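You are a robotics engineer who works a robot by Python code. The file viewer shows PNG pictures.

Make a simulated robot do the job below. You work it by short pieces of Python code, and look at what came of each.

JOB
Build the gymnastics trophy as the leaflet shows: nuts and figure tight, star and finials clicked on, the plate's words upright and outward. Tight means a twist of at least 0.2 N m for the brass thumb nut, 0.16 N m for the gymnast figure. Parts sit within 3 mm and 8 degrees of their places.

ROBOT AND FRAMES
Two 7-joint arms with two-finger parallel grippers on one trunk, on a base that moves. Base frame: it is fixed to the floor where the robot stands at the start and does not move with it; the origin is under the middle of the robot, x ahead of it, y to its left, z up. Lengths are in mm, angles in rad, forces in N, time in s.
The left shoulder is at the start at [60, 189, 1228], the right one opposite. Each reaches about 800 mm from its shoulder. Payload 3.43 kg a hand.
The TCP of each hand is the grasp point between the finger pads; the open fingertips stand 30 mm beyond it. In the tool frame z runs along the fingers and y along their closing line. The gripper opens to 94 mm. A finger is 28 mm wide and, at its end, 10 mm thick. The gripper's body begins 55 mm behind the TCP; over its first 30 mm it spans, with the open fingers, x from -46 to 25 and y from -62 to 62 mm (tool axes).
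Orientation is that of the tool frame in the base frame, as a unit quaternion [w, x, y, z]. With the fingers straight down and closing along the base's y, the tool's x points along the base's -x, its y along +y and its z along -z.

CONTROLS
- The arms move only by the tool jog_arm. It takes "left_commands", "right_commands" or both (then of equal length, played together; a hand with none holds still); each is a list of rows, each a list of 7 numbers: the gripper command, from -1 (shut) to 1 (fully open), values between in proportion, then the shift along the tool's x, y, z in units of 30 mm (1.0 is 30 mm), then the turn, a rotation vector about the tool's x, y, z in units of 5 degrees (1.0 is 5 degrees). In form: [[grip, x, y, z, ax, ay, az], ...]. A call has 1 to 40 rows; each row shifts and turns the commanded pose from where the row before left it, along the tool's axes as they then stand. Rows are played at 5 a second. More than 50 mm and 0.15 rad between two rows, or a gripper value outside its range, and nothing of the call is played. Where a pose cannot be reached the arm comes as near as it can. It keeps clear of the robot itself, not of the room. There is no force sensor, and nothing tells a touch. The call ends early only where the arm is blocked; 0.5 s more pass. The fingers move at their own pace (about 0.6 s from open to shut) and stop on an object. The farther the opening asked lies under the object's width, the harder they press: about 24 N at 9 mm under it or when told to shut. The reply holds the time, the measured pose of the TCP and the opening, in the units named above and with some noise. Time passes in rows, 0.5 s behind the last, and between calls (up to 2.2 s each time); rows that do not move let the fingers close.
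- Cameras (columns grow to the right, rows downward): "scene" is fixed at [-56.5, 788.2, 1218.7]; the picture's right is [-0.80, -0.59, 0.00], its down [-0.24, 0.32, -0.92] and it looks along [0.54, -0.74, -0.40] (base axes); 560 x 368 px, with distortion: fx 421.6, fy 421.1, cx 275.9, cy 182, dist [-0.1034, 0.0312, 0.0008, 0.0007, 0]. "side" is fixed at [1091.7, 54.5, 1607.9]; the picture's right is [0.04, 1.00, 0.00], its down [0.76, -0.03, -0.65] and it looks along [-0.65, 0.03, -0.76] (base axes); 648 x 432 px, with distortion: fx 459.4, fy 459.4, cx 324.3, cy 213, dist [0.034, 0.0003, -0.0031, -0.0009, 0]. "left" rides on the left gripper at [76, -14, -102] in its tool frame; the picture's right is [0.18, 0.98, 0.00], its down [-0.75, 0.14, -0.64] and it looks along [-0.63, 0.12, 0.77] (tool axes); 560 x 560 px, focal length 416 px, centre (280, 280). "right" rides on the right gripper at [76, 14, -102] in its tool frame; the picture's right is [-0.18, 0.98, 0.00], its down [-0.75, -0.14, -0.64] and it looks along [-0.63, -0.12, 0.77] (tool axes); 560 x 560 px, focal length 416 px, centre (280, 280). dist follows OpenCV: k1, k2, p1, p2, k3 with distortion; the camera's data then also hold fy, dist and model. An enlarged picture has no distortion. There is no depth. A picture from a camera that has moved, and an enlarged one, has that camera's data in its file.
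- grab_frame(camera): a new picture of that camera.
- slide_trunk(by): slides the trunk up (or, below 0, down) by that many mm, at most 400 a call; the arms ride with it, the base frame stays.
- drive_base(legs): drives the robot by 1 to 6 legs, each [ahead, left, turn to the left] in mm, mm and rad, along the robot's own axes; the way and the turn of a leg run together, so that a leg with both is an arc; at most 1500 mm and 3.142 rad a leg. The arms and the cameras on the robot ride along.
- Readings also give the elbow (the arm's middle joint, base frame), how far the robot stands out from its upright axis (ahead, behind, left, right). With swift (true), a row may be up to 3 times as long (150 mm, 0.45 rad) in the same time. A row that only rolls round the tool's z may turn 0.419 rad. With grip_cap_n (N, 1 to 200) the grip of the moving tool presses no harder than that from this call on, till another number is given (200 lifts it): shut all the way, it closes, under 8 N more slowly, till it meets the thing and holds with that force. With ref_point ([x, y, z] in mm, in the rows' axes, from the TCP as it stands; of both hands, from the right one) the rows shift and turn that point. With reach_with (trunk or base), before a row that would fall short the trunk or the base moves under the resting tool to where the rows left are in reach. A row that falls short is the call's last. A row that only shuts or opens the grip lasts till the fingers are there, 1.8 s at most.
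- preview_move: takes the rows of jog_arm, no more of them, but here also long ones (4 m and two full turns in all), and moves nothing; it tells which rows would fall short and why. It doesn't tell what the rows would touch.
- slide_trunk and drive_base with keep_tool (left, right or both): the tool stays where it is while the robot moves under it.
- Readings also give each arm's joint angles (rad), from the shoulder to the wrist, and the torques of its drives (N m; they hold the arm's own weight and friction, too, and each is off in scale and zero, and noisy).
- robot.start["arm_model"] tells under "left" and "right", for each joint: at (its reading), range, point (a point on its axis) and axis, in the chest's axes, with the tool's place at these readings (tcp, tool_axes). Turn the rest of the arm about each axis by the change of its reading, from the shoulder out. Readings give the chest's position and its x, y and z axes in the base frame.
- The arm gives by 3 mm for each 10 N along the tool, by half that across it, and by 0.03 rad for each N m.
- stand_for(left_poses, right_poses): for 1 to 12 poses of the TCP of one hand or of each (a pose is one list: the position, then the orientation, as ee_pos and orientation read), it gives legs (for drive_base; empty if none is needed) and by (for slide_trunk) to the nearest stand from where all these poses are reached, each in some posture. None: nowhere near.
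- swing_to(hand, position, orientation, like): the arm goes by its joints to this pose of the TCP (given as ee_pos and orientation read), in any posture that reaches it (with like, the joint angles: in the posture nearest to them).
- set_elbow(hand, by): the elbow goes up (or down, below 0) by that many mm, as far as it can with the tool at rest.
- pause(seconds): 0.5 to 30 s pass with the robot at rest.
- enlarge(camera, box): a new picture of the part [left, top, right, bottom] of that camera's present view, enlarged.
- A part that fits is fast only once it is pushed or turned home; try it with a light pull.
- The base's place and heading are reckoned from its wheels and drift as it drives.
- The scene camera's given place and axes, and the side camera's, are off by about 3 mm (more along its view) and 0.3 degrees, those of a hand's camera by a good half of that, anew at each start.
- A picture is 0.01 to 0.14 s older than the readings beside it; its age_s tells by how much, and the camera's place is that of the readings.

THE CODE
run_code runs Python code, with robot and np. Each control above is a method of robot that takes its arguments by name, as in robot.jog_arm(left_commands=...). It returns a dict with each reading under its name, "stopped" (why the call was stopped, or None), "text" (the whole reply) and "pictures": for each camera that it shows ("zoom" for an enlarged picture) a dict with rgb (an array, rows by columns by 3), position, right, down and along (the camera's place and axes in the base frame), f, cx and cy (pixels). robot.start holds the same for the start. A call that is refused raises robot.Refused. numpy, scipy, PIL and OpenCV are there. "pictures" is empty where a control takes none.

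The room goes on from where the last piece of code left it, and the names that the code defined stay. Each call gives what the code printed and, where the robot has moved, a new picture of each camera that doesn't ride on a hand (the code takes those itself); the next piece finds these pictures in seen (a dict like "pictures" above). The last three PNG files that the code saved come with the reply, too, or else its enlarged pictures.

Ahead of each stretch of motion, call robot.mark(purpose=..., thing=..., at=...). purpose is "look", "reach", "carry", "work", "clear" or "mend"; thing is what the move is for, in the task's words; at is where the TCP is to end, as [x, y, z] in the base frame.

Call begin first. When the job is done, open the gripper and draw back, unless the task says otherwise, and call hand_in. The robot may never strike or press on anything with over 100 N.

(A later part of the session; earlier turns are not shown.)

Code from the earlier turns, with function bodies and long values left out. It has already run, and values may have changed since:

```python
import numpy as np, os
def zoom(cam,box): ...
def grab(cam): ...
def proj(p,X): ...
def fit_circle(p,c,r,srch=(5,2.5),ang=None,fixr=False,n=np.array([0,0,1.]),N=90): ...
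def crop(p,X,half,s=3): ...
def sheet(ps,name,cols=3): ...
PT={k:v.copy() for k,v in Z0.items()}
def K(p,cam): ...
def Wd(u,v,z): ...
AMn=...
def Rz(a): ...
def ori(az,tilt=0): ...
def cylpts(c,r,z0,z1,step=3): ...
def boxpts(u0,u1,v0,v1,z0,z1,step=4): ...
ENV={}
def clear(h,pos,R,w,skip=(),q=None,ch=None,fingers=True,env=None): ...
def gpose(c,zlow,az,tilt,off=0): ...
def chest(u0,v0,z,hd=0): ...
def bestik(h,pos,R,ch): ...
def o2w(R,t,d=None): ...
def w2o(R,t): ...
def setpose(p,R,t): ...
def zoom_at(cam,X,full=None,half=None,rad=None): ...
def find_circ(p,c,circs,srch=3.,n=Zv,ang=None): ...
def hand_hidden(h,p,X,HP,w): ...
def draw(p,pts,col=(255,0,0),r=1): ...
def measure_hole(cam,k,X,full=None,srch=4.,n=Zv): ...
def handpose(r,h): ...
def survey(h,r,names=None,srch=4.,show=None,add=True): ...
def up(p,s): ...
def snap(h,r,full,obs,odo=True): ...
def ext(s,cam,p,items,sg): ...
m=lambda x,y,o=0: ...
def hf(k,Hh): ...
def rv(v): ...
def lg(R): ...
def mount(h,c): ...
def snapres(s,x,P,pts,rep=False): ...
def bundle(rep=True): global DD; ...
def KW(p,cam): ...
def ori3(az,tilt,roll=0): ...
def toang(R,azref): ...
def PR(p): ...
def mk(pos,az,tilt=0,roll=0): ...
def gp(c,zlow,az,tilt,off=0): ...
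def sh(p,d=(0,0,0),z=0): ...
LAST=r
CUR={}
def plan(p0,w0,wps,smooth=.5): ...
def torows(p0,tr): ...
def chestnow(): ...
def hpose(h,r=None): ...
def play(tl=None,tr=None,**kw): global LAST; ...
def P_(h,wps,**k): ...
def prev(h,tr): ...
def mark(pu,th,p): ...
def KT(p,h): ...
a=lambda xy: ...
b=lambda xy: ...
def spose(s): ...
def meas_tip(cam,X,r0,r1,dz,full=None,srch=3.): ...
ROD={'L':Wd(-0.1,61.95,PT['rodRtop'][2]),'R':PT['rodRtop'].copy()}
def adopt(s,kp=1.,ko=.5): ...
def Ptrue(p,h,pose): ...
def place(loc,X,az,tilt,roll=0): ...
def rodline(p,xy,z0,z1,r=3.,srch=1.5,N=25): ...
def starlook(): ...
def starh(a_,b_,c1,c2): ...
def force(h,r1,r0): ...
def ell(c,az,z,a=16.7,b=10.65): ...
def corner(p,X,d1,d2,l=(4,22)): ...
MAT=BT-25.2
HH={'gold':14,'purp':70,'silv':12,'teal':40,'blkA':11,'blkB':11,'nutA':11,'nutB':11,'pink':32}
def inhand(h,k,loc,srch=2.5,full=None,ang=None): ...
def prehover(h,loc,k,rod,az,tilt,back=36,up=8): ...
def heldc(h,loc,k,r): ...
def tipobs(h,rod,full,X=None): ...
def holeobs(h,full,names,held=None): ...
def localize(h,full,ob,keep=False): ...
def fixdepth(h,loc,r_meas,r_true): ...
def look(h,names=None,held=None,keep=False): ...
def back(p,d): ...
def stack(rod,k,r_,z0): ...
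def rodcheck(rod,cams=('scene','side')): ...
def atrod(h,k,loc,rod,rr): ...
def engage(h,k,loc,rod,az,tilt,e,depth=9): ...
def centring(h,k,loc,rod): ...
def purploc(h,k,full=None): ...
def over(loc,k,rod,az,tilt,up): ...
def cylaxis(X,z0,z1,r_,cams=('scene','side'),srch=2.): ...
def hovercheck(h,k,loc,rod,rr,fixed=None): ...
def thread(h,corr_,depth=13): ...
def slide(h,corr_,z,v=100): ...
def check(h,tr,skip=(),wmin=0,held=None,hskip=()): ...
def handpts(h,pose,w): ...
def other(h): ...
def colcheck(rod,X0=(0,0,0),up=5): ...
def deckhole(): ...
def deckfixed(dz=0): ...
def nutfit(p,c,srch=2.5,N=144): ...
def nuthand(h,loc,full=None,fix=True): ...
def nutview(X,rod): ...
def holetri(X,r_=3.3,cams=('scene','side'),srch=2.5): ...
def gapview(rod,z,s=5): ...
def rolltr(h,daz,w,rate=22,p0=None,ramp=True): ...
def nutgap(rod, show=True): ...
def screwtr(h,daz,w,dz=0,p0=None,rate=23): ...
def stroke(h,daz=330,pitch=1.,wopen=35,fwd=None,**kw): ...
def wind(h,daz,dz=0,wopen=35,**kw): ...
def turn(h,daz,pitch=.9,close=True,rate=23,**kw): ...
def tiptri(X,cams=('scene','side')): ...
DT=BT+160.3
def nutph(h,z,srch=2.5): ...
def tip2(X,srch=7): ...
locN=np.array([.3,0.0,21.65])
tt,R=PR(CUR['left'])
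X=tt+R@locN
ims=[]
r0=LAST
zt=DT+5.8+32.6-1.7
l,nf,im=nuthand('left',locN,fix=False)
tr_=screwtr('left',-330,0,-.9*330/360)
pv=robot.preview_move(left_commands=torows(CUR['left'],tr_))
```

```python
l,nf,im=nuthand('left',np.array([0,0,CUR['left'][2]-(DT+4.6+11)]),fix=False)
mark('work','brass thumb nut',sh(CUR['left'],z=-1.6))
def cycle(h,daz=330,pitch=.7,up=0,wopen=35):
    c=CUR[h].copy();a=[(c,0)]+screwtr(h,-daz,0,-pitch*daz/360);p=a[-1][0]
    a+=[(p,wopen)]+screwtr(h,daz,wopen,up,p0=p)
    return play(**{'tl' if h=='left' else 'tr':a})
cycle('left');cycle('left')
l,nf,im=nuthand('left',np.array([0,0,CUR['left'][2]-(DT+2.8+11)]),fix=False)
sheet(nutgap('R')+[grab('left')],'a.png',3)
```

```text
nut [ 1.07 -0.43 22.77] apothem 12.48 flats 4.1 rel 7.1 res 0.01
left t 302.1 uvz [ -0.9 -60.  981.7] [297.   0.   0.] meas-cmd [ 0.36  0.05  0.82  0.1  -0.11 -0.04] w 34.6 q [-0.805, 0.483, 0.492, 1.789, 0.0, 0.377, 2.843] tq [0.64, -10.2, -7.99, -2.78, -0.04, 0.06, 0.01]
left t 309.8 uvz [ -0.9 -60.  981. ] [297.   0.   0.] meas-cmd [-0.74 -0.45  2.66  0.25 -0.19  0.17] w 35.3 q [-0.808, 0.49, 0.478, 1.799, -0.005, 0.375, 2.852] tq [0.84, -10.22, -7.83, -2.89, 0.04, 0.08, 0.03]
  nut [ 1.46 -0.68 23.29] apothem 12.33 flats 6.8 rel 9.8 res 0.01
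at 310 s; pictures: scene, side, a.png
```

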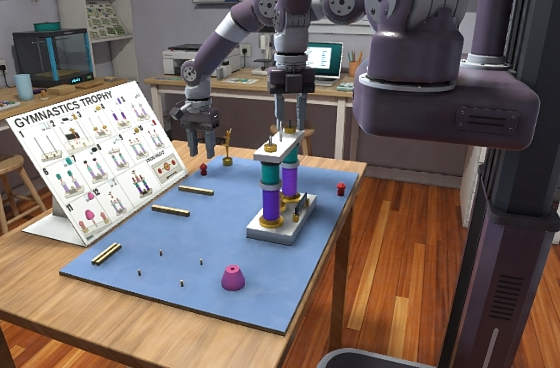

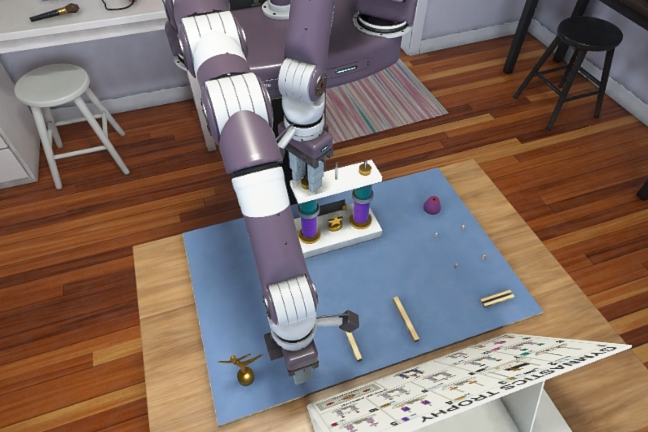

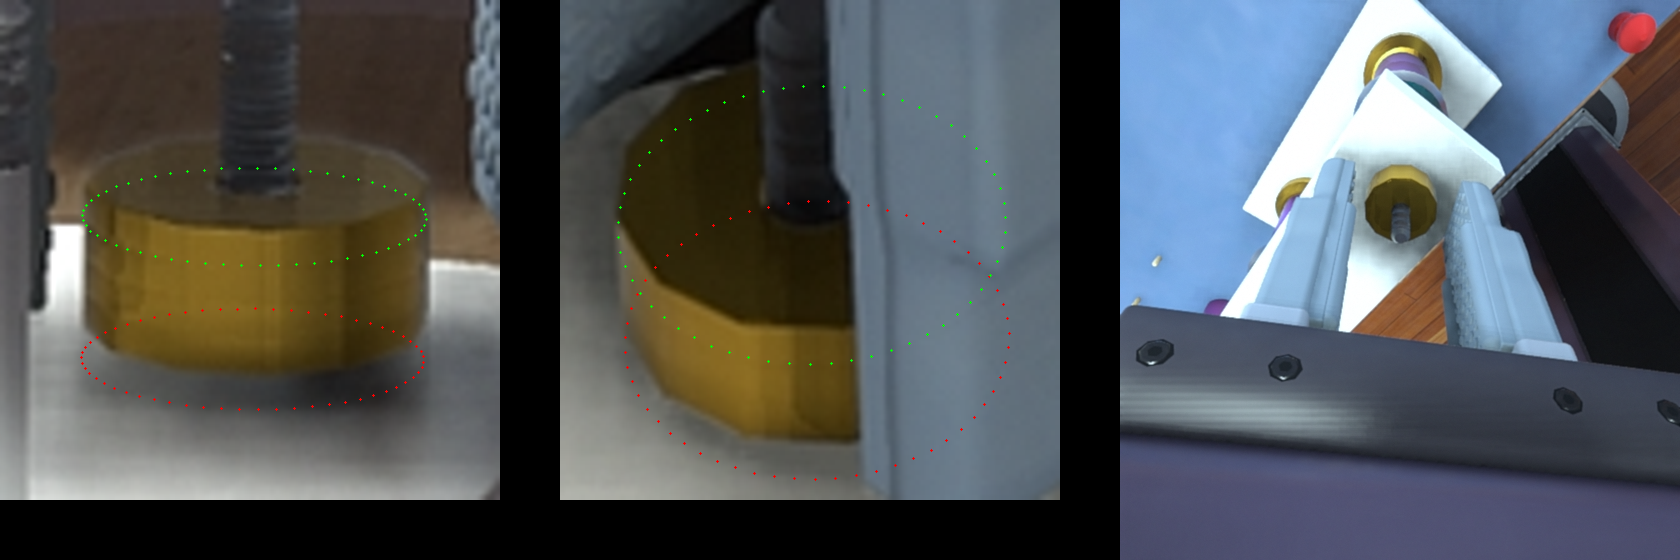

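```python
mark('work','brass thumb nut',sh(CUR['left'],z=-2.6))
def cycle(h,daz=330,pitch=.7,d=(0,0,0),wopen=35,back=None):
    back=daz if back is None else back
    c=CUR[h].copy();a=[(c,0)]+screwtr(h,-daz,0,-pitch*daz/360);p=a[-1][0]
    b=rolltr(h,back,wopen,23,p);b=[(sh(q,np.array(d)*(q[3]-p[3])/back),w) for q,w in b]
    a+=[(p,wopen)]+b
    return play(**{'tl' if h=='left' else 'tr':a})
R=ori(297)
cycle('left',pitch=1.,d=R@np.array([.3,-.4,0])+[0,0,-.6]);cycle('left',pitch=1.)
l,nf,im=nuthand('left',np.array([0,0,CUR['left'][2]-(DT+.9+11)+1.5]),fix=False)
sheet(nutgap('R')+[grab('left')],'a.png',3)
```

```text
left t 317.5 uvz [ -0.4 -60.1 979.5] [297.   0.   0.] meas-cmd [ 0.67  0.48  0.98  0.35 -0.11 -0.04] w 35.3 q [-0.805, 0.457, 0.546, 1.754, 0.0, 0.384, 2.845] tq [0.69, -10.2, -7.94, -2.83, -0.08, -0.02, 0.01]
left t 325.2 uvz [ -0.4 -60.1 978.6] [297.   0.   0.] meas-cmd [-2.13  0.    0.5   0.61  0.21  0.09] w 35.3 q [-0.808, 0.487, 0.494, 1.796, -0.003, 0.358, 2.857] tq [0.24, -10.97, -7.64, -2.27, -0.03, -0.06, 0.0]
  nut [ 0.01 -0.2  24.26] apothem 12.64 flats 7.8 rel 10.8 res 0.01
at 325 s; pictures: scene, side, a.png
```

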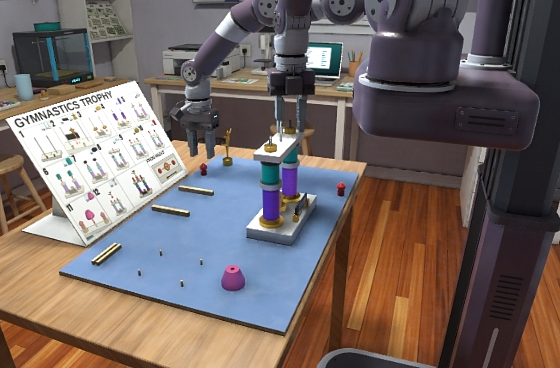

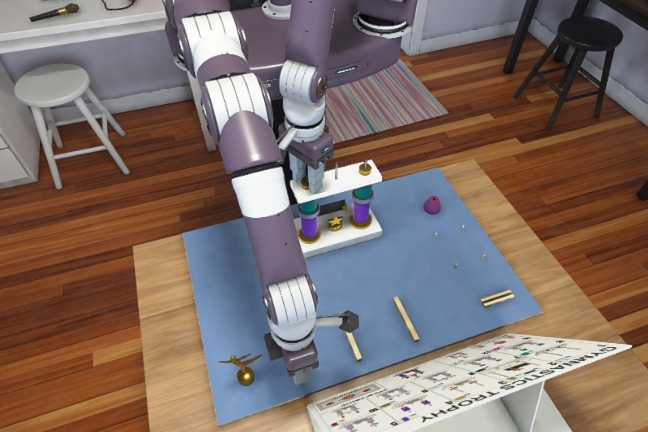

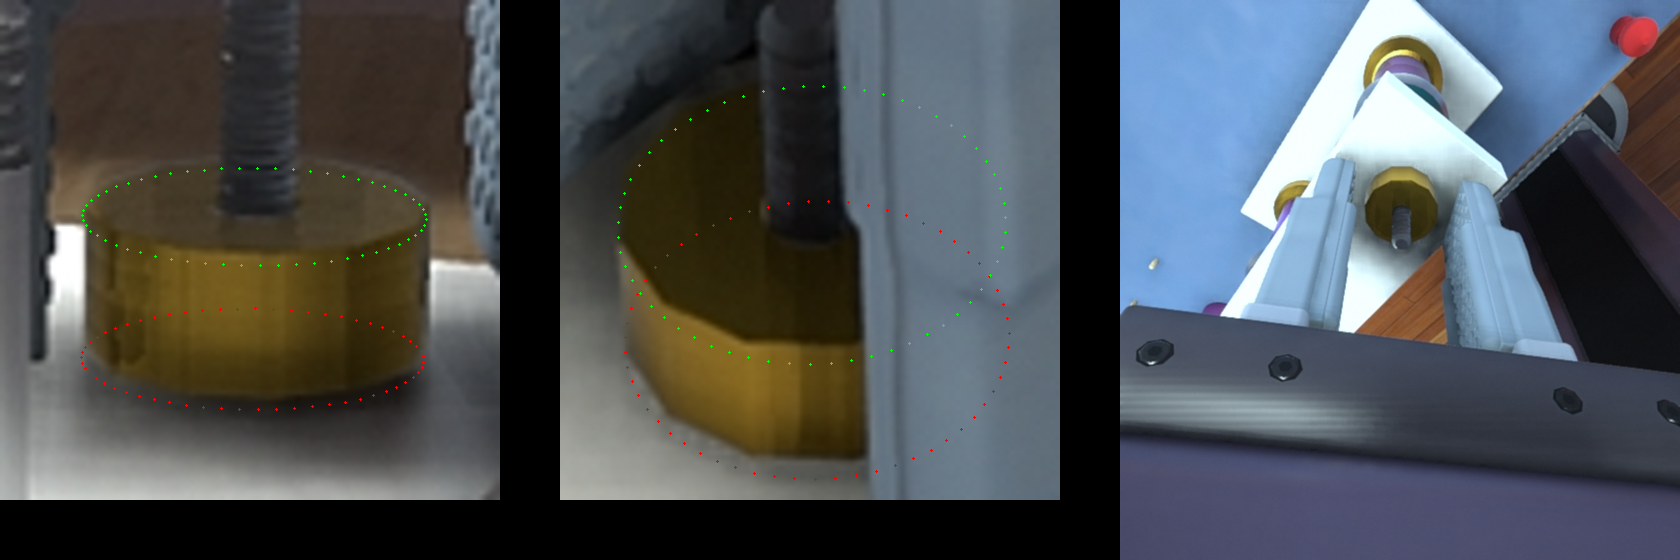

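```python
mark('work','brass thumb nut',sh(CUR['left'],z=-.6))
def tq7(h): return LAST[h+'_joint torques'][6]
turn('left',280,pitch=.6)
tot=280
while tq7('left')>-.12 and tot<325:
    d_=min(15,330-tot);turn('left',d_,pitch=.6,close=False);tot+=d_
print(tot,tq7('left'))
sheet(nutgap('R')+[grab('left')],'a.png',3)
```

```text
left t 329.0 uvz [ -0.4 -60.1 978.1] [17.  0.  0.] meas-cmd [ 0.66 -1.02  0.96 -0.03  0.11 -0.03] w 23.2 q [-0.806, 0.476, 0.52, 1.772, -0.002, 0.37, -2.044] tq [1.48, -10.99, -8.32, -2.98, -0.18, -0.21, 0.01]
left t 329.7 uvz [ -0.4 -60.1 978.1] [2. 0. 0.] meas-cmd [ 0.66 -1.02  0.99  0.23 -0.11  0.02] w 23.2 q [-0.806, 0.476, 0.522, 1.77, 0.0, 0.372, -2.304] tq [1.49, -12.29, -8.94, -3.24, -0.11, -0.17, -0.02]
left t 330.9 uvz [ -0.4 -60.1 978.1] [-13.   0.   0.] meas-cmd [ 0.66 -0.92  1.01  0.02  0.    0.  ] w 23.2 q [-0.808, 0.475, 0.524, 1.77, -0.003, 0.374, -2.56] tq [0.07, -13.28, -9.53, -3.05, 0.14, 0.22, -0.04]
left t 331.7 uvz [ -0.4 -60.1 978.1] [-28.   0.   0.] meas-cmd [ 0.66 -0.92  0.94  0.45 -0.11 -0.01] w 23.2 q [-0.81, 0.475, 0.524, 1.77, -0.005, 0.374, -2.813] tq [0.19, -12.89, -9.67, -3.6, -0.06, 0.09, -0.13]
325 -0.13
at 332 s; pictures: scene, side, a.png
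```

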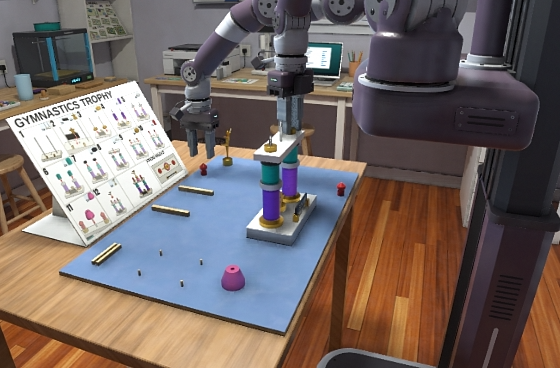

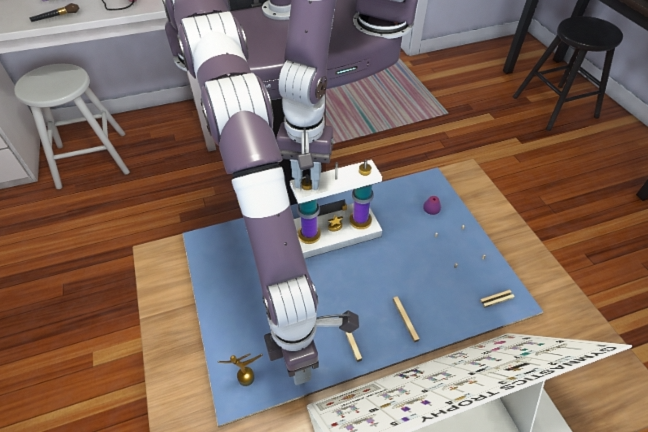

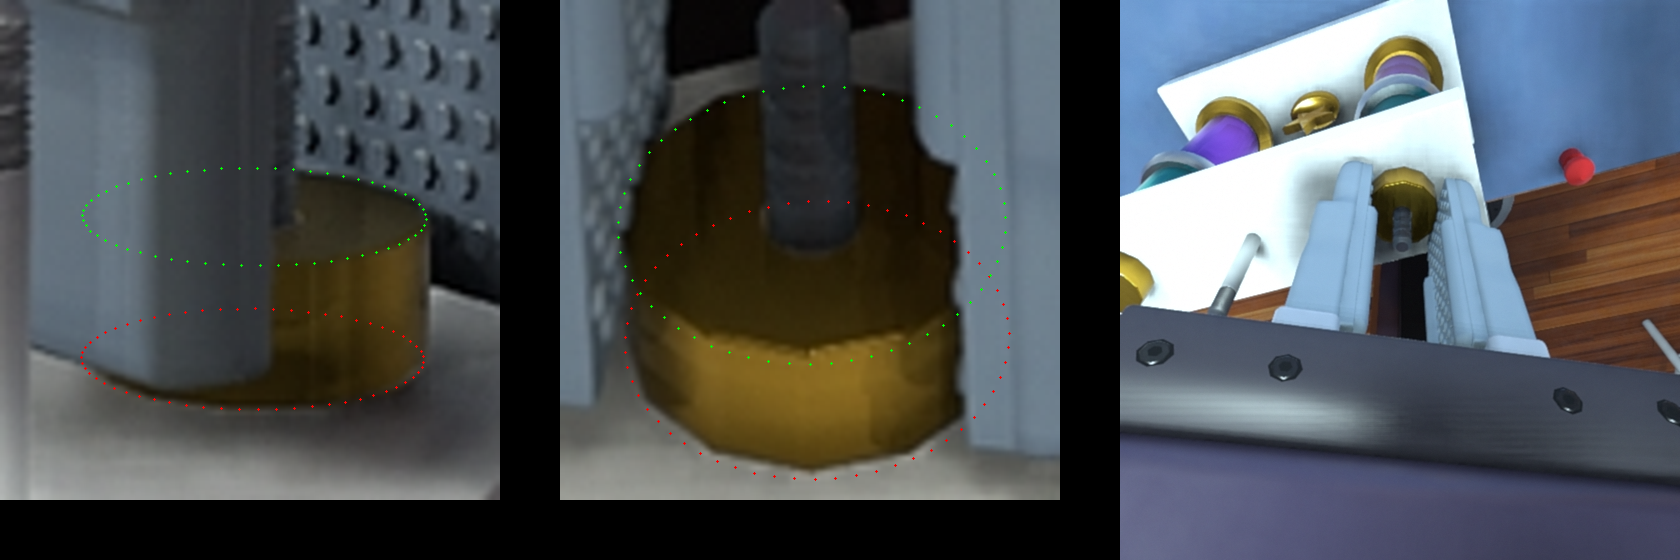

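```python
turn('left',5,pitch=1.,close=False)
if tq7('left')>-.25: turn('left',3,pitch=1.,close=False)
print(robot.start['arm_model']['left'][-1] if isinstance(robot.start['arm_model']['left'],list) else AMn['left']['rng'][-1])
sheet(nutgap('R')+[grab('left')],'a.png',3)
```

```text
left t 332.3 uvz [ -0.4 -60.1 978. ] [-33.   0.   0.] meas-cmd [ 0.66 -0.92  0.95  0.6  -0.37  0.18] w 23.2 q [-0.81, 0.475, 0.524, 1.768, -0.005, 0.375, -2.897] tq [0.02, -12.8, -9.87, -3.82, -0.13, 0.09, -0.16]
left t 333.0 uvz [ -0.4 -60.1 978. ] [-36.   0.   0.] meas-cmd [ 0.56 -0.72  1.06  0.59  0.26 -0.19] w 23.2 q [-0.806, 0.468, 0.529, 1.775, 0.005, 0.365, -2.965] tq [0.54, -12.55, -8.67, -2.22, -0.19, 0.46, -0.16]
[-3.00197  3.00197]
at 333 s; pictures: scene, side, a.png
```

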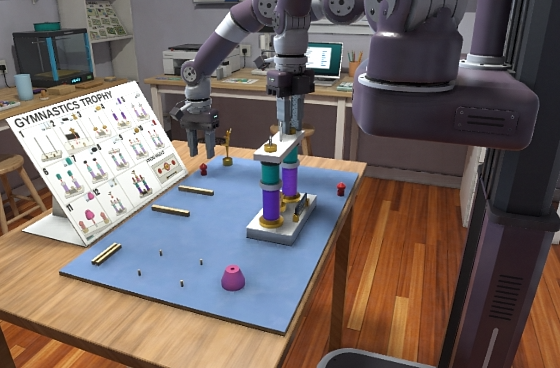

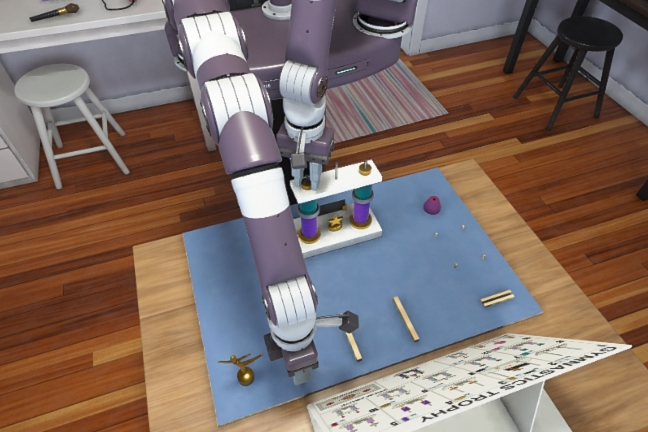

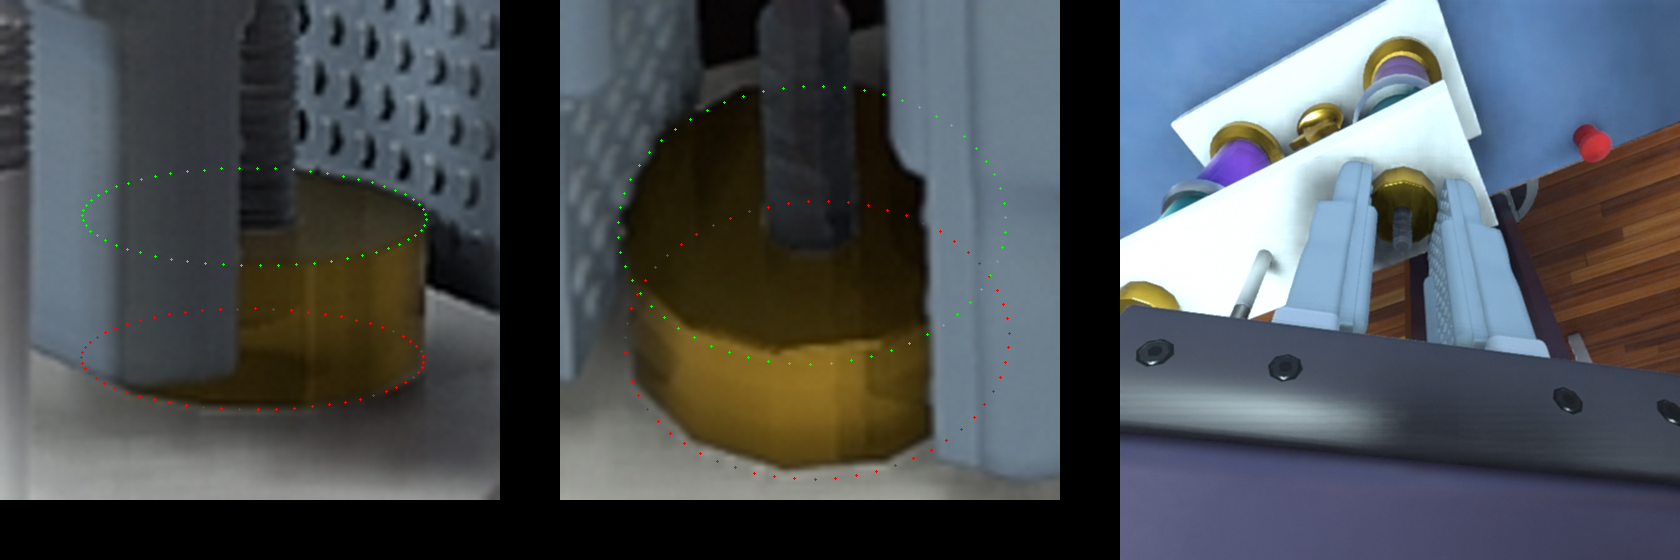

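```python
wind('left',40,dz=.5)
turn('left',18,pitch=1.)
n=0
while tq7('left')>-.25 and n<2:
    turn('left',8,pitch=1.,close=False);n+=1
sheet(nutgap('R')+[grab('left')],'a.png',3)
```

```text
left t 335.0 uvz [ -0.4 -60.1 978.5] [4. 0. 0.] meas-cmd [-1.04 -0.51  2.36  0.21 -0.04 -0.23] w 35.0 q [-0.805, 0.466, 0.527, 1.772, 0.005, 0.372, -2.278] tq [0.38, -10.31, -7.74, -2.81, -0.02, -0.02, 0.06]
left t 336.3 uvz [ -0.4 -60.1 978.5] [-14.   0.   0.] meas-cmd [-0.94 -0.81  1.21  0.33  0.11 -0.  ] w 24.6 q [-0.808, 0.468, 0.527, 1.77, -0.005, 0.374, -2.573] tq [0.59, -9.01, -6.86, -1.7, -0.35, 0.47, -0.22]
left t 337.1 uvz [ -0.4 -60.1 978.5] [-22.   0.   0.] meas-cmd [-0.44 -0.61  1.23  0.19 -0.11 -0.12] w 25.1 q [-0.805, 0.468, 0.527, 1.77, 0.002, 0.374, -2.726] tq [0.61, -10.42, -6.78, -1.27, -0.29, 0.47, -0.15]
left t 337.7 uvz [ -0.4 -60.1 978.4] [-30.   0.   0.] meas-cmd [-0.74 -0.71  1.25  0.38  0.09  0.24] w 24.8 q [-0.81, 0.468, 0.529, 1.768, -0.014, 0.374, -2.841] tq [1.67, -10.08, -7.95, -2.73, -0.2, 0.2, 0.03]
at 338 s; pictures: scene, side, a.png
```

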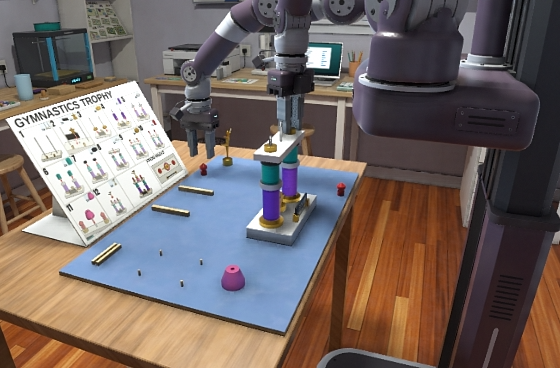

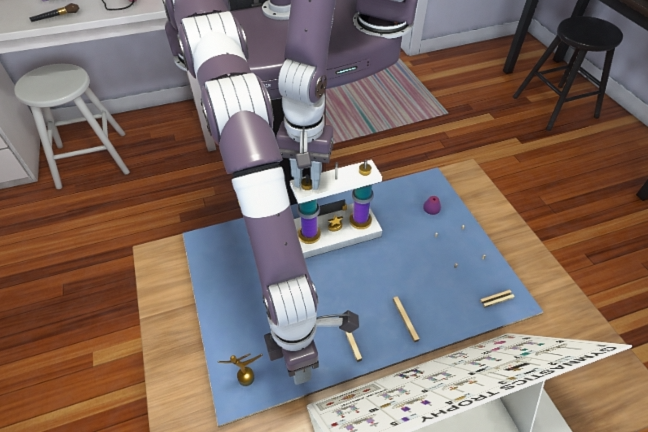

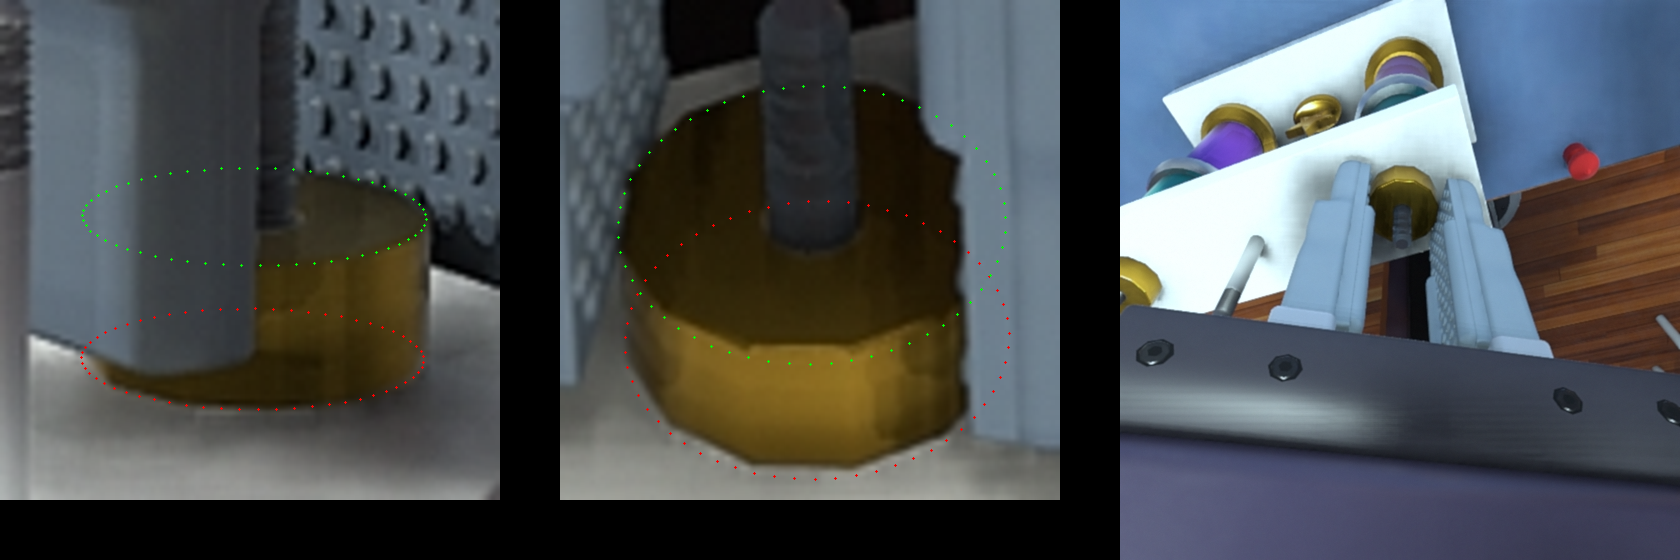

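```python
wind('left',32,dz=-.8)
c=CUR['left'].copy();play(tl=[(c,0)])
turn('left',6,pitch=0,close=False)
sheet(nutgap('R')+[grab('left')],'a.png',3)
```

```text
left t 339.2 uvz [ -0.4 -60.1 977.6] [2. 0. 0.] meas-cmd [-1.34 -0.5   1.75  0.23  0.19 -0.26] w 34.5 q [-0.808, 0.464, 0.534, 1.77, 0.0, 0.368, -2.302] tq [0.5, -10.75, -7.87, -2.44, -0.06, 0.02, 0.01]
left t 339.8 uvz [ -0.4 -60.1 977.6] [2. 0. 0.] meas-cmd [-1.44 -0.9   1.85  0.12 -0.02 -0.11] w 23.5 q [-0.808, 0.464, 0.534, 1.77, 0.002, 0.37, -2.306] tq [0.6, -10.06, -8.0, -2.58, -0.01, 0.3, 0.07]
left t 340.6 uvz [ -0.4 -60.1 977.6] [-4.  0.  0.] meas-cmd [-0.74 -0.81  1.85  0.9   0.23 -0.03] w 23.5 q [-0.808, 0.466, 0.532, 1.766, -0.007, 0.372, -2.388] tq [0.57, -11.18, -8.14, -2.78, -0.38, -0.1, -0.27]
at 341 s; pictures: scene, side, a.png
```

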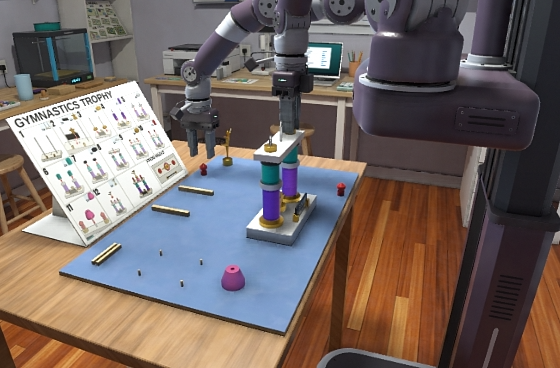

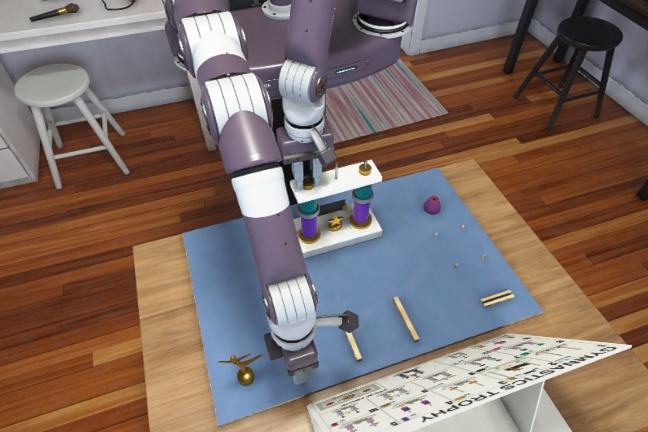

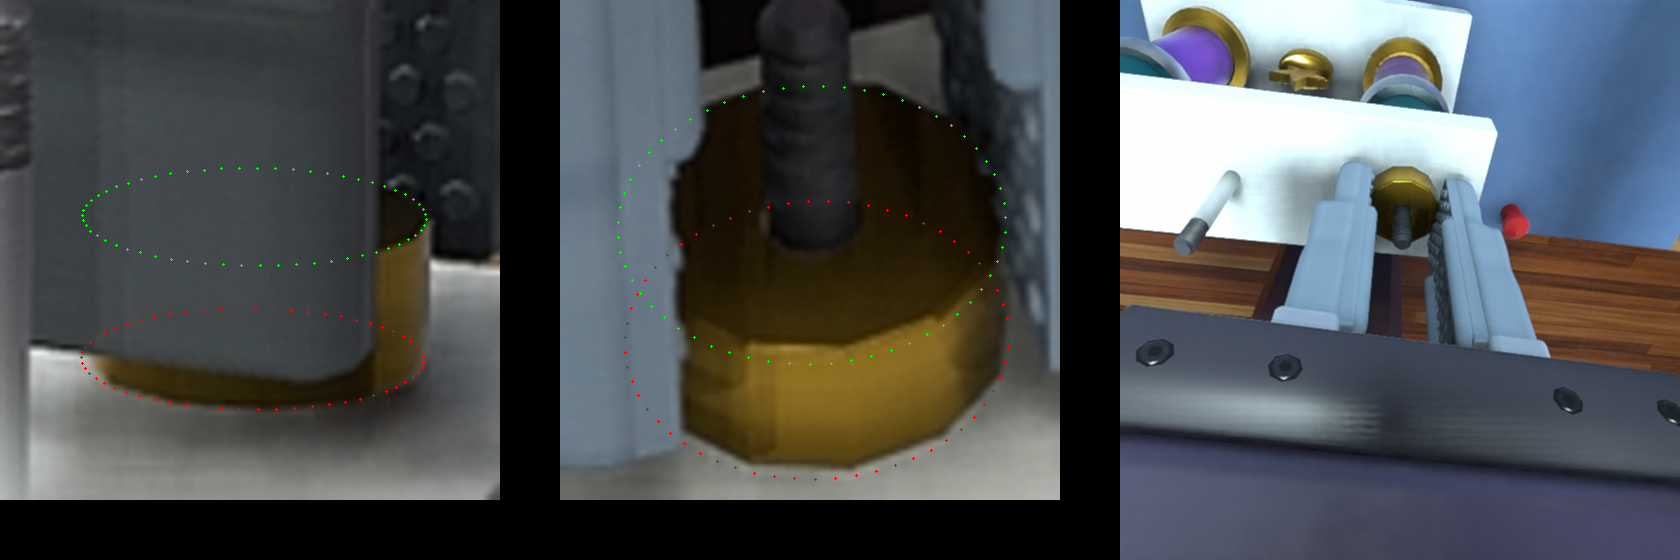

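```python
stack('R','nutB',13,DT)
full=grab('right');ims=[full]
X=PT['finB']-[0,0,17]
z=zoom_at('right',X,full,half=60);ims.append(z)
for k in('finB','finA'):
  for cam in('scene','side'):
    X=PT[k]-[0,0,17];p=crop(K(zoom_at(cam,X),cam),X,70,4)
    for zz,r_ in((0,9.5),(24.5,11.5),(34,2)): p=draw(p,proj(p,ell(X,0,MAT+zz,r_,r_))[::2],(0,255,0))
    ims.append(p)
sheet(ims,'a.png',3)
```

```text
at 341 s; pictures: a.png
```

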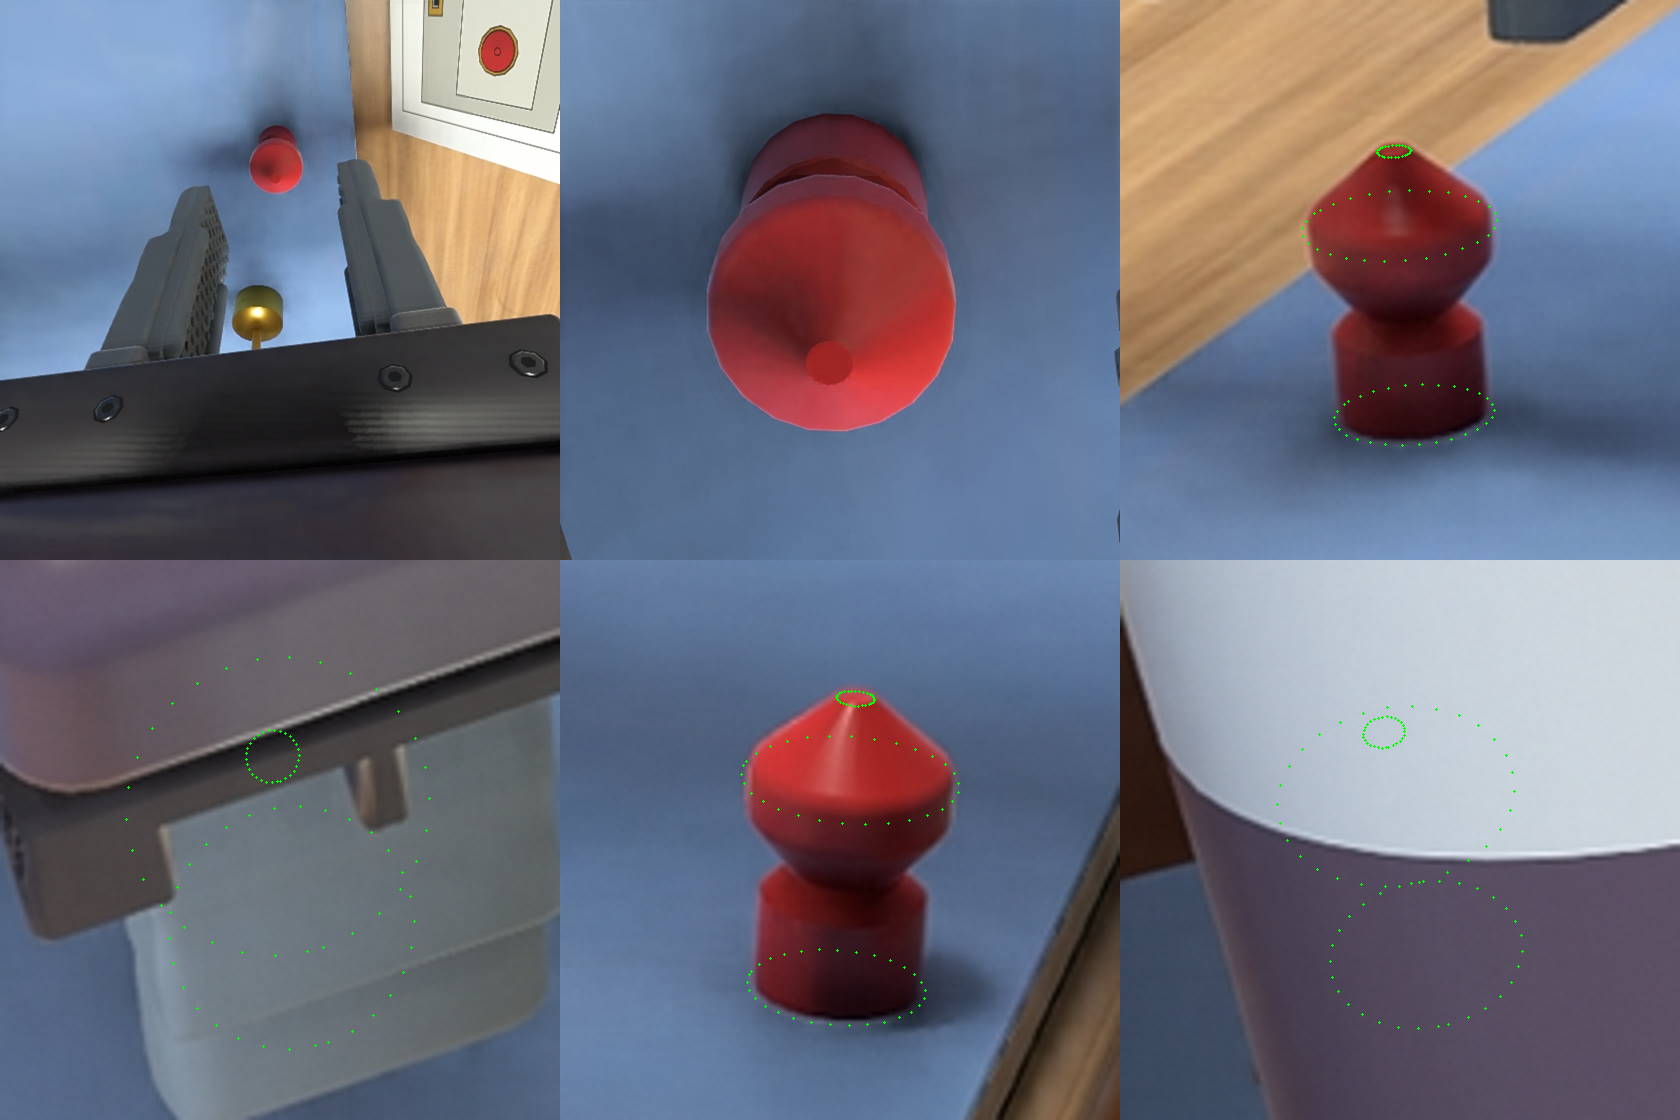

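```python
def finfit(p,X,srch=3,band=9.0):
    """X: guess of top centre. returns top and rim fits"""
    c,s_=find_circ(p,X,[(2.0,0),(11,-band)],srch);sc=p['f']/((c-p['position'])@p['along'])
    f=fit_circle(p,c,2.0,srch=(.5*sc,.3*sc));o=fit_circle(p,c-[0,0,band],11,srch=(.6*sc,.35*sc))
    print('  top',(f['c']-X).round(2),'r %.2f res %.2f'%(f['r'],f['res']),'rim',(o['c']-X).round(2),'r %.2f res %.2f'%(o['r'],o['res']))
    return f,o,draw(draw(p,f['E']),o['E'],(0,255,0))
full=grab('right');X=PT['finB']+[0,0,.3]
z=zoom_at('right',X-[0,0,8],full,half=48);p=Ptrue(z,'right',CUR['right']);f,o,im=finfit(p,X)
print(hpose('right')-CUR['right'])
sheet([im],'a.png')
```

```text
  top [-1.69  1.21  0.  ] r 1.99 res 0.01 rim [-1.63  1.04 -9.  ] r 10.92 res 0.03
[ 1.86283862 -1.19051884 -0.64519733 -0.27532261  0.02371991  0.16030947]
at 341 s; pictures: a.png
```

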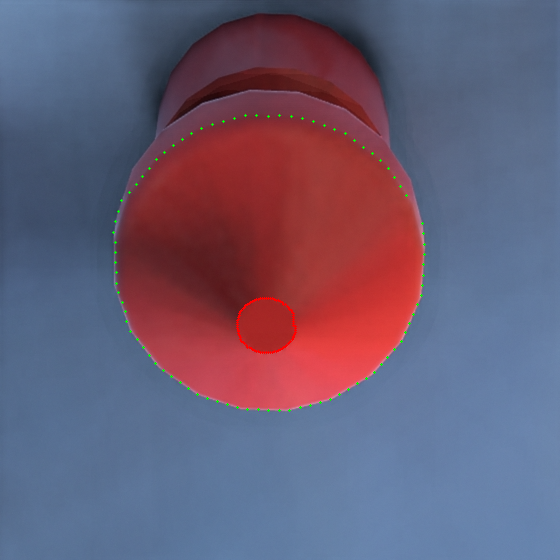

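```python
CUR['right'][:3]+=[1.65,-1.1,0]
ims=[]
for cam in('scene','side'):
    X=PT['pink']-[0,0,16];p=crop(K(zoom_at(cam,X),cam),X,140,2)
    for zz,r_ in((0,22),(32,12),(32,3.67)): p=draw(p,proj(p,ell(X,0,MAT+zz,r_,r_))[::2],(0,255,0))
    ims.append(p)
X=np.array([763.5,-80.2,MAT+50])
for cam in('scene','side'):
    z=zoom_at(cam,X,rad=65);ims.append(z)
sheet(ims,'a.png',2)
import os;print(sorted(os.listdir('.'))[-40:])
print([f for f in os.listdir('.') if not f[0].isdigit()])
```

```text
['.link', '.mark', '.new', '.shown', 'a.png', 'b.png', 'c.png', 'c2.png', 'dm.png', 'g.png', 'g1.png', 'g2.png', 'g3.png', 'h.png', 'hl.png', 'l.png', 'leaf.png', 'leafrect.png', 'left.png', 'now.json', 'pics', 'printed.txt', 'r.png', 'right.png', 'sm.png', 'z.png']
['now.json', '.link', 'r.png', 'g3.png', 'leaf.png', '.new', 'hl.png', 'a.png', 'g.png', '.mark', 'c2.png', 'c.png', 'h.png', '.shown', 'l.png', 'z.png', 'sm.png', 'printed.txt', 'dm.png', 'left.png', 'pics', 'g2.png', 'g1.png', 'b.png', 'leafrect.png', 'right.png']
at 341 s; pictures: a.png
```

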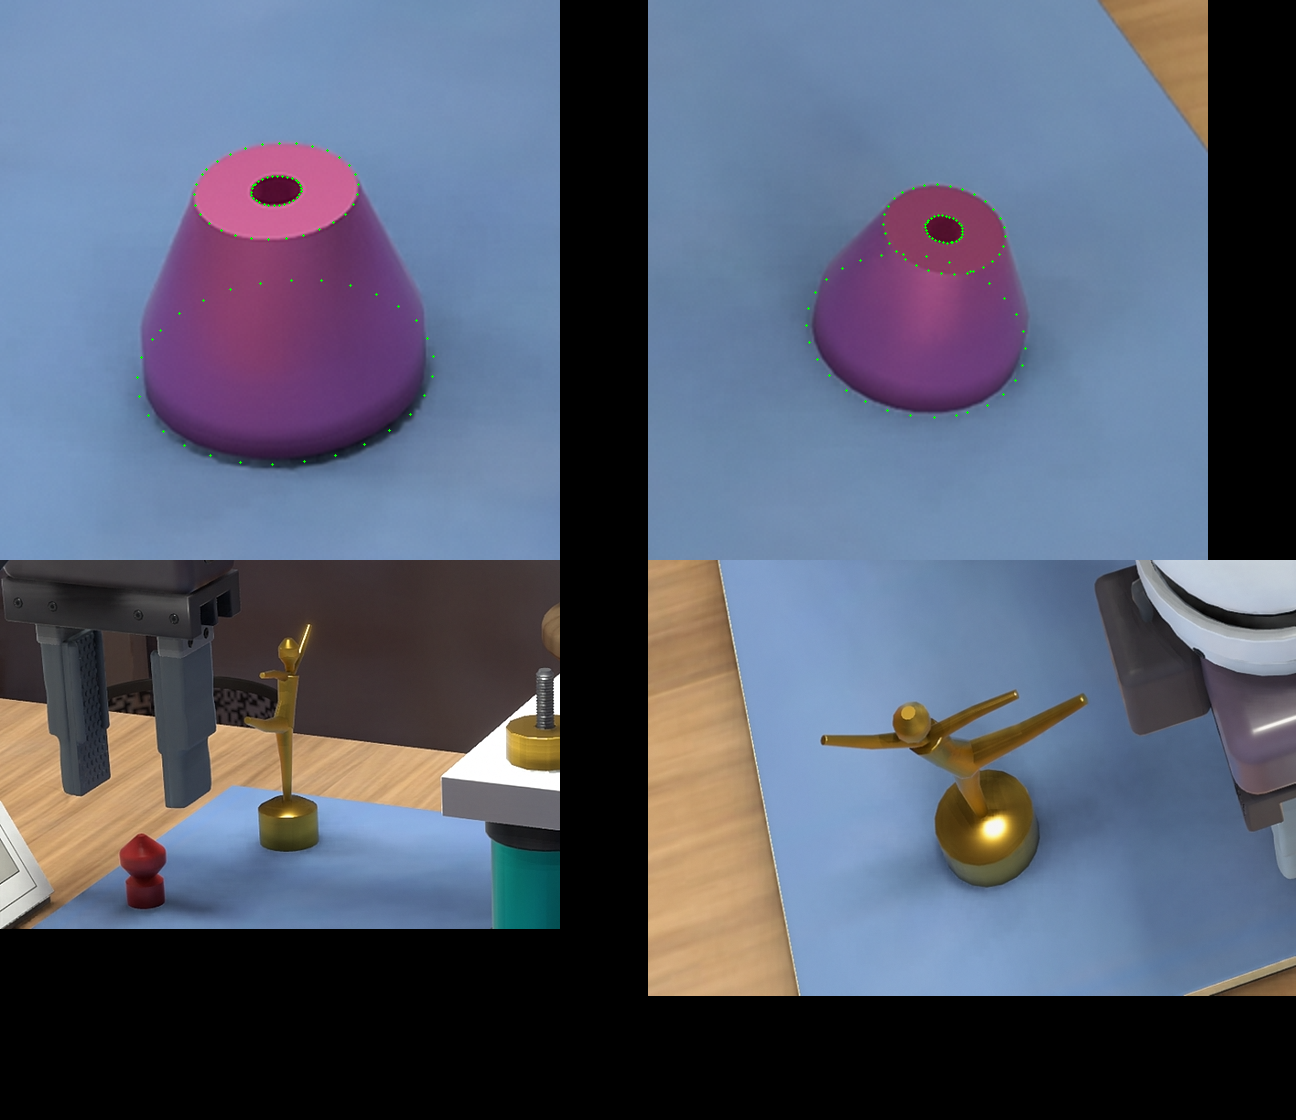

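```python
HH['finA']=HH['finB']=34.3
c=CUR['left'].copy()
gP=gp(PT['pink'],MAT+2.6,70,0);hP=sh(gP,z=36)
up=sh(c,z=52)
tl=[(c,36),(c,36)]+plan(c,36,[(up,90),(mk(Wd(15,70,up[2]+12),25),170,58,50),(mk(Wd(5,215,up[2]-40),60),200,58,50),(sh(hP,z=40),200,58,50),(hP,70)],smooth=.7)
other('left');ok1=check('left',tl,skip=('nutB',))
gFB=gp(PT['finB'],MAT+14,90,0)
tr=P_('right',[(sh(gFB,z=12),60,38),(gFB,25)],smooth=.4)
other('right');ok2=check('right',tr,skip=('finB',))
print(robot.preview_move(left_commands=torows(CUR['left'],tl))['text'])
```

```text
left 23 rows; ik err 0.0 margin 0.41 [ 0.22  0.76  0.83  1.72  0.   -0.17 -2.14] {'deck': (3.0, 'tip', 0), 'rodR': (12.9, 'tip', 5), 'pink': (9.5, 'tip', 22)}
right 7 rows; ik err 0.0 margin 0.12 [-0.01  1.72 -0.1   0.68 -0.    0.84  1.58] {'fig': (11.2, 'box', 4)}
every row is in reach
at 341 s; pictures: scene, side
```

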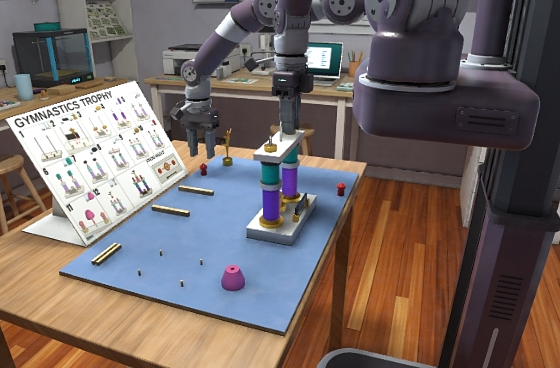

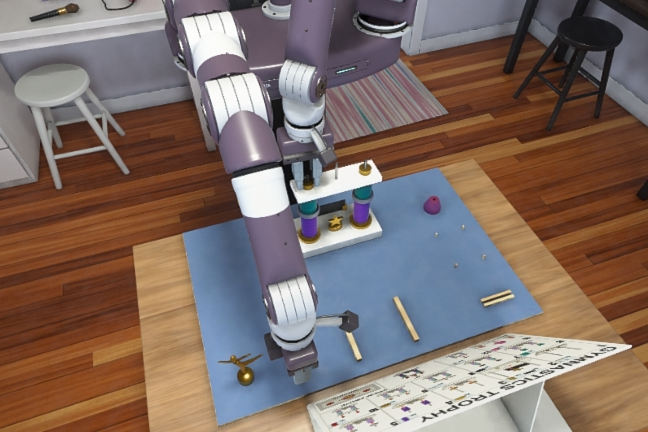

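```python
ST=Wd(0,0,DT+44)+[-.4,0,0]
ENV['stud']=cylpts(ST,3,DT,DT+44.5)
other('left')
if check('left',tl,skip=('nutB',)) and ok2:
    mark('clear','brass thumb nut',up)
    play(tl=tl[:3])
    robot.mark(purpose='reach',thing='finial and riser',at=[round(float(x),1) for x in gFB[:3]])
    n=len(tl)-3
    play(tl=tl[3:],tr=[(CUR['right'].copy(),42)]*(n-len(tr)-4)+tr+[(gFB,0)]*4)
    locF=np.array([0,0,gFB[2]-(MAT+34.3)]);print(locF)
    def finhand(h,loc):
        t,R=PR(CUR[h]);X=t+R@loc;full=grab(h);uv=proj(Ptrue(full,h,CUR[h]),X-[0,0,10]);hw=62
        z=zoom(h,np.round([uv[0]-hw,uv[1]-hw,uv[0]+hw,uv[1]+hw]));p=Ptrue(z,h,CUR[h]);f,o,im=finfit(p,X)
        a=R.T@(f['c']-t);b=R.T@(o['c']-t);print('  in hand top',a.round(2),'rim',b.round(2));return a,b,im
    a,b,im=finhand('right',locF);sheet([im,grab('left')],'a.png')
```

```text
left 23 rows; ik err 0.0 margin 0.41 [ 0.22  0.76  0.83  1.72  0.   -0.17 -2.14] {'deck': (3.0, 'tip', 0), 'rodR': (12.9, 'tip', 5), 'pink': (9.5, 'tip', 22)}
left t 341.5 uvz [ -0.4 -60.1 978.4] [-4.  0.  0.] meas-cmd [-1.04 -0.81  1.52  0.33  0.1  -0.13] w 36.3 q [-0.81, 0.464, 0.532, 1.766, -0.007, 0.375, -2.4] tq [0.52, -10.51, -7.84, -2.57, -0.02, 0.02, 0.05]
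Traceback (most recent call last):
  File "code129", line 10, in <module>
    play(tl=tl[3:],tr=[(CUR['right'].copy(),42)]*(n-len(tr)-4)+tr+[(gFB,0)]*4)
    ~~~~^^^^^^^^^^^^^^^^^^^^^^^^^^^^^^^^^^^^^^^^^^^^^^^^^^^^^^^^^^^^^^^^^^^^^^
  File "code20", line 63, in play
    LAST=robot.jog_arm(**a,**kw)
Refused: row 10 steps farther than a row can; nothing moved
at 342 s; pictures: scene, side
```

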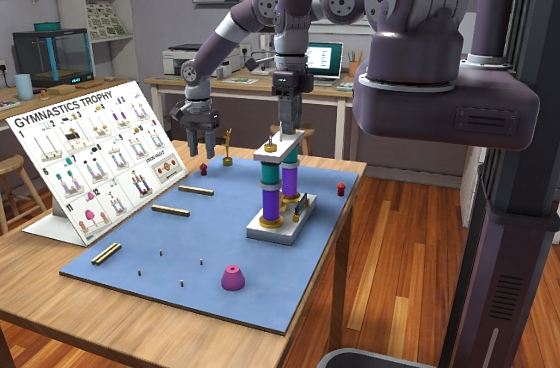

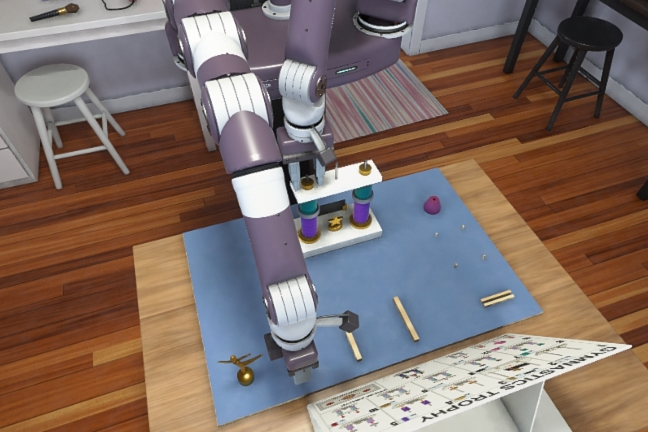

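```python
c=CUR['left'].copy()
tl=plan(c,36,[(up,90),(mk(Wd(15,70,up[2]+12),25),170,58),(mk(Wd(5,215,up[2]-40),55),200,58),(sh(hP,z=40),200,58),(hP,70)],smooth=.7)
other('left');ok1=check('left',tl,skip=('nutB','deck'))
def finhand(h,loc):
    t,R=PR(CUR[h]);X=t+R@loc;full=grab(h);uv=proj(Ptrue(full,h,CUR[h]),X-[0,0,10]);hw=62
    z=zoom(h,np.round([uv[0]-hw,uv[1]-hw,uv[0]+hw,uv[1]+hw]));p=Ptrue(z,h,CUR[h]);f,o,im=finfit(p,X)
    a=R.T@(f['c']-t);b=R.T@(o['c']-t);print('  in hand top',a.round(2),'rim',b.round(2));return a,b,im
if ok1:
    robot.mark(purpose='reach',thing='finial',at=[round(float(x),1) for x in gFB[:3]])
    n=len(tl)
    play(tl=tl,tr=[(CUR['right'].copy(),42)]*(n-len(tr)-4)+tr+[(gFB,0)]*4)
    locF=np.array([0,0,gFB[2]-(MAT+34.3)]);print(locF)
    a,b,im=finhand('right',locF);sheet([im,grab('left')],'a.png')
```

```text
left 21 rows; ik err 0.0 margin 0.41 [ 0.22  0.76  0.83  1.72  0.   -0.17 -2.14] {'rodR': (13.0, 'tip', 3), 'stud': (10.7, 'tip', 4), 'pink': (9.5, 'tip', 20)}
left t 346.7 uvz [  0.6 252.3 827. ] [70.  0.  0.] meas-cmd [-0.45 -1.47  1.55 -0.19  0.01 -0.32] w 58.4 q [0.216, 0.801, 0.733, 1.813, -0.016, -0.211, -2.129] tq [0.32, -10.23, -5.45, 0.68, 0.04, 0.05, 0.03]
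right t 346.7 uvz [ 291.2 -175.3  802.4] [90.  0.  0.] meas-cmd [-0.93  0.03 -0.35 -0.28  0.23 -0.12] w 20.6 q [-0.005, 1.738, -0.206, 0.799, 0.005, 0.806, 1.581] tq [-0.12, -18.29, -10.46, -4.62, 0.09, 0.02, -0.04]
[0.  0.  9.7]
  top [ 0.06 -0.45  0.  ] r 1.99 res 0.01 rim [ 0.03 -0.72 -9.  ] r 11.13 res 0.04
  in hand top [-0.45 -0.07  9.7 ] rim [-0.7  -0.18 18.7 ]
at 347 s; pictures: scene, side, a.png
```

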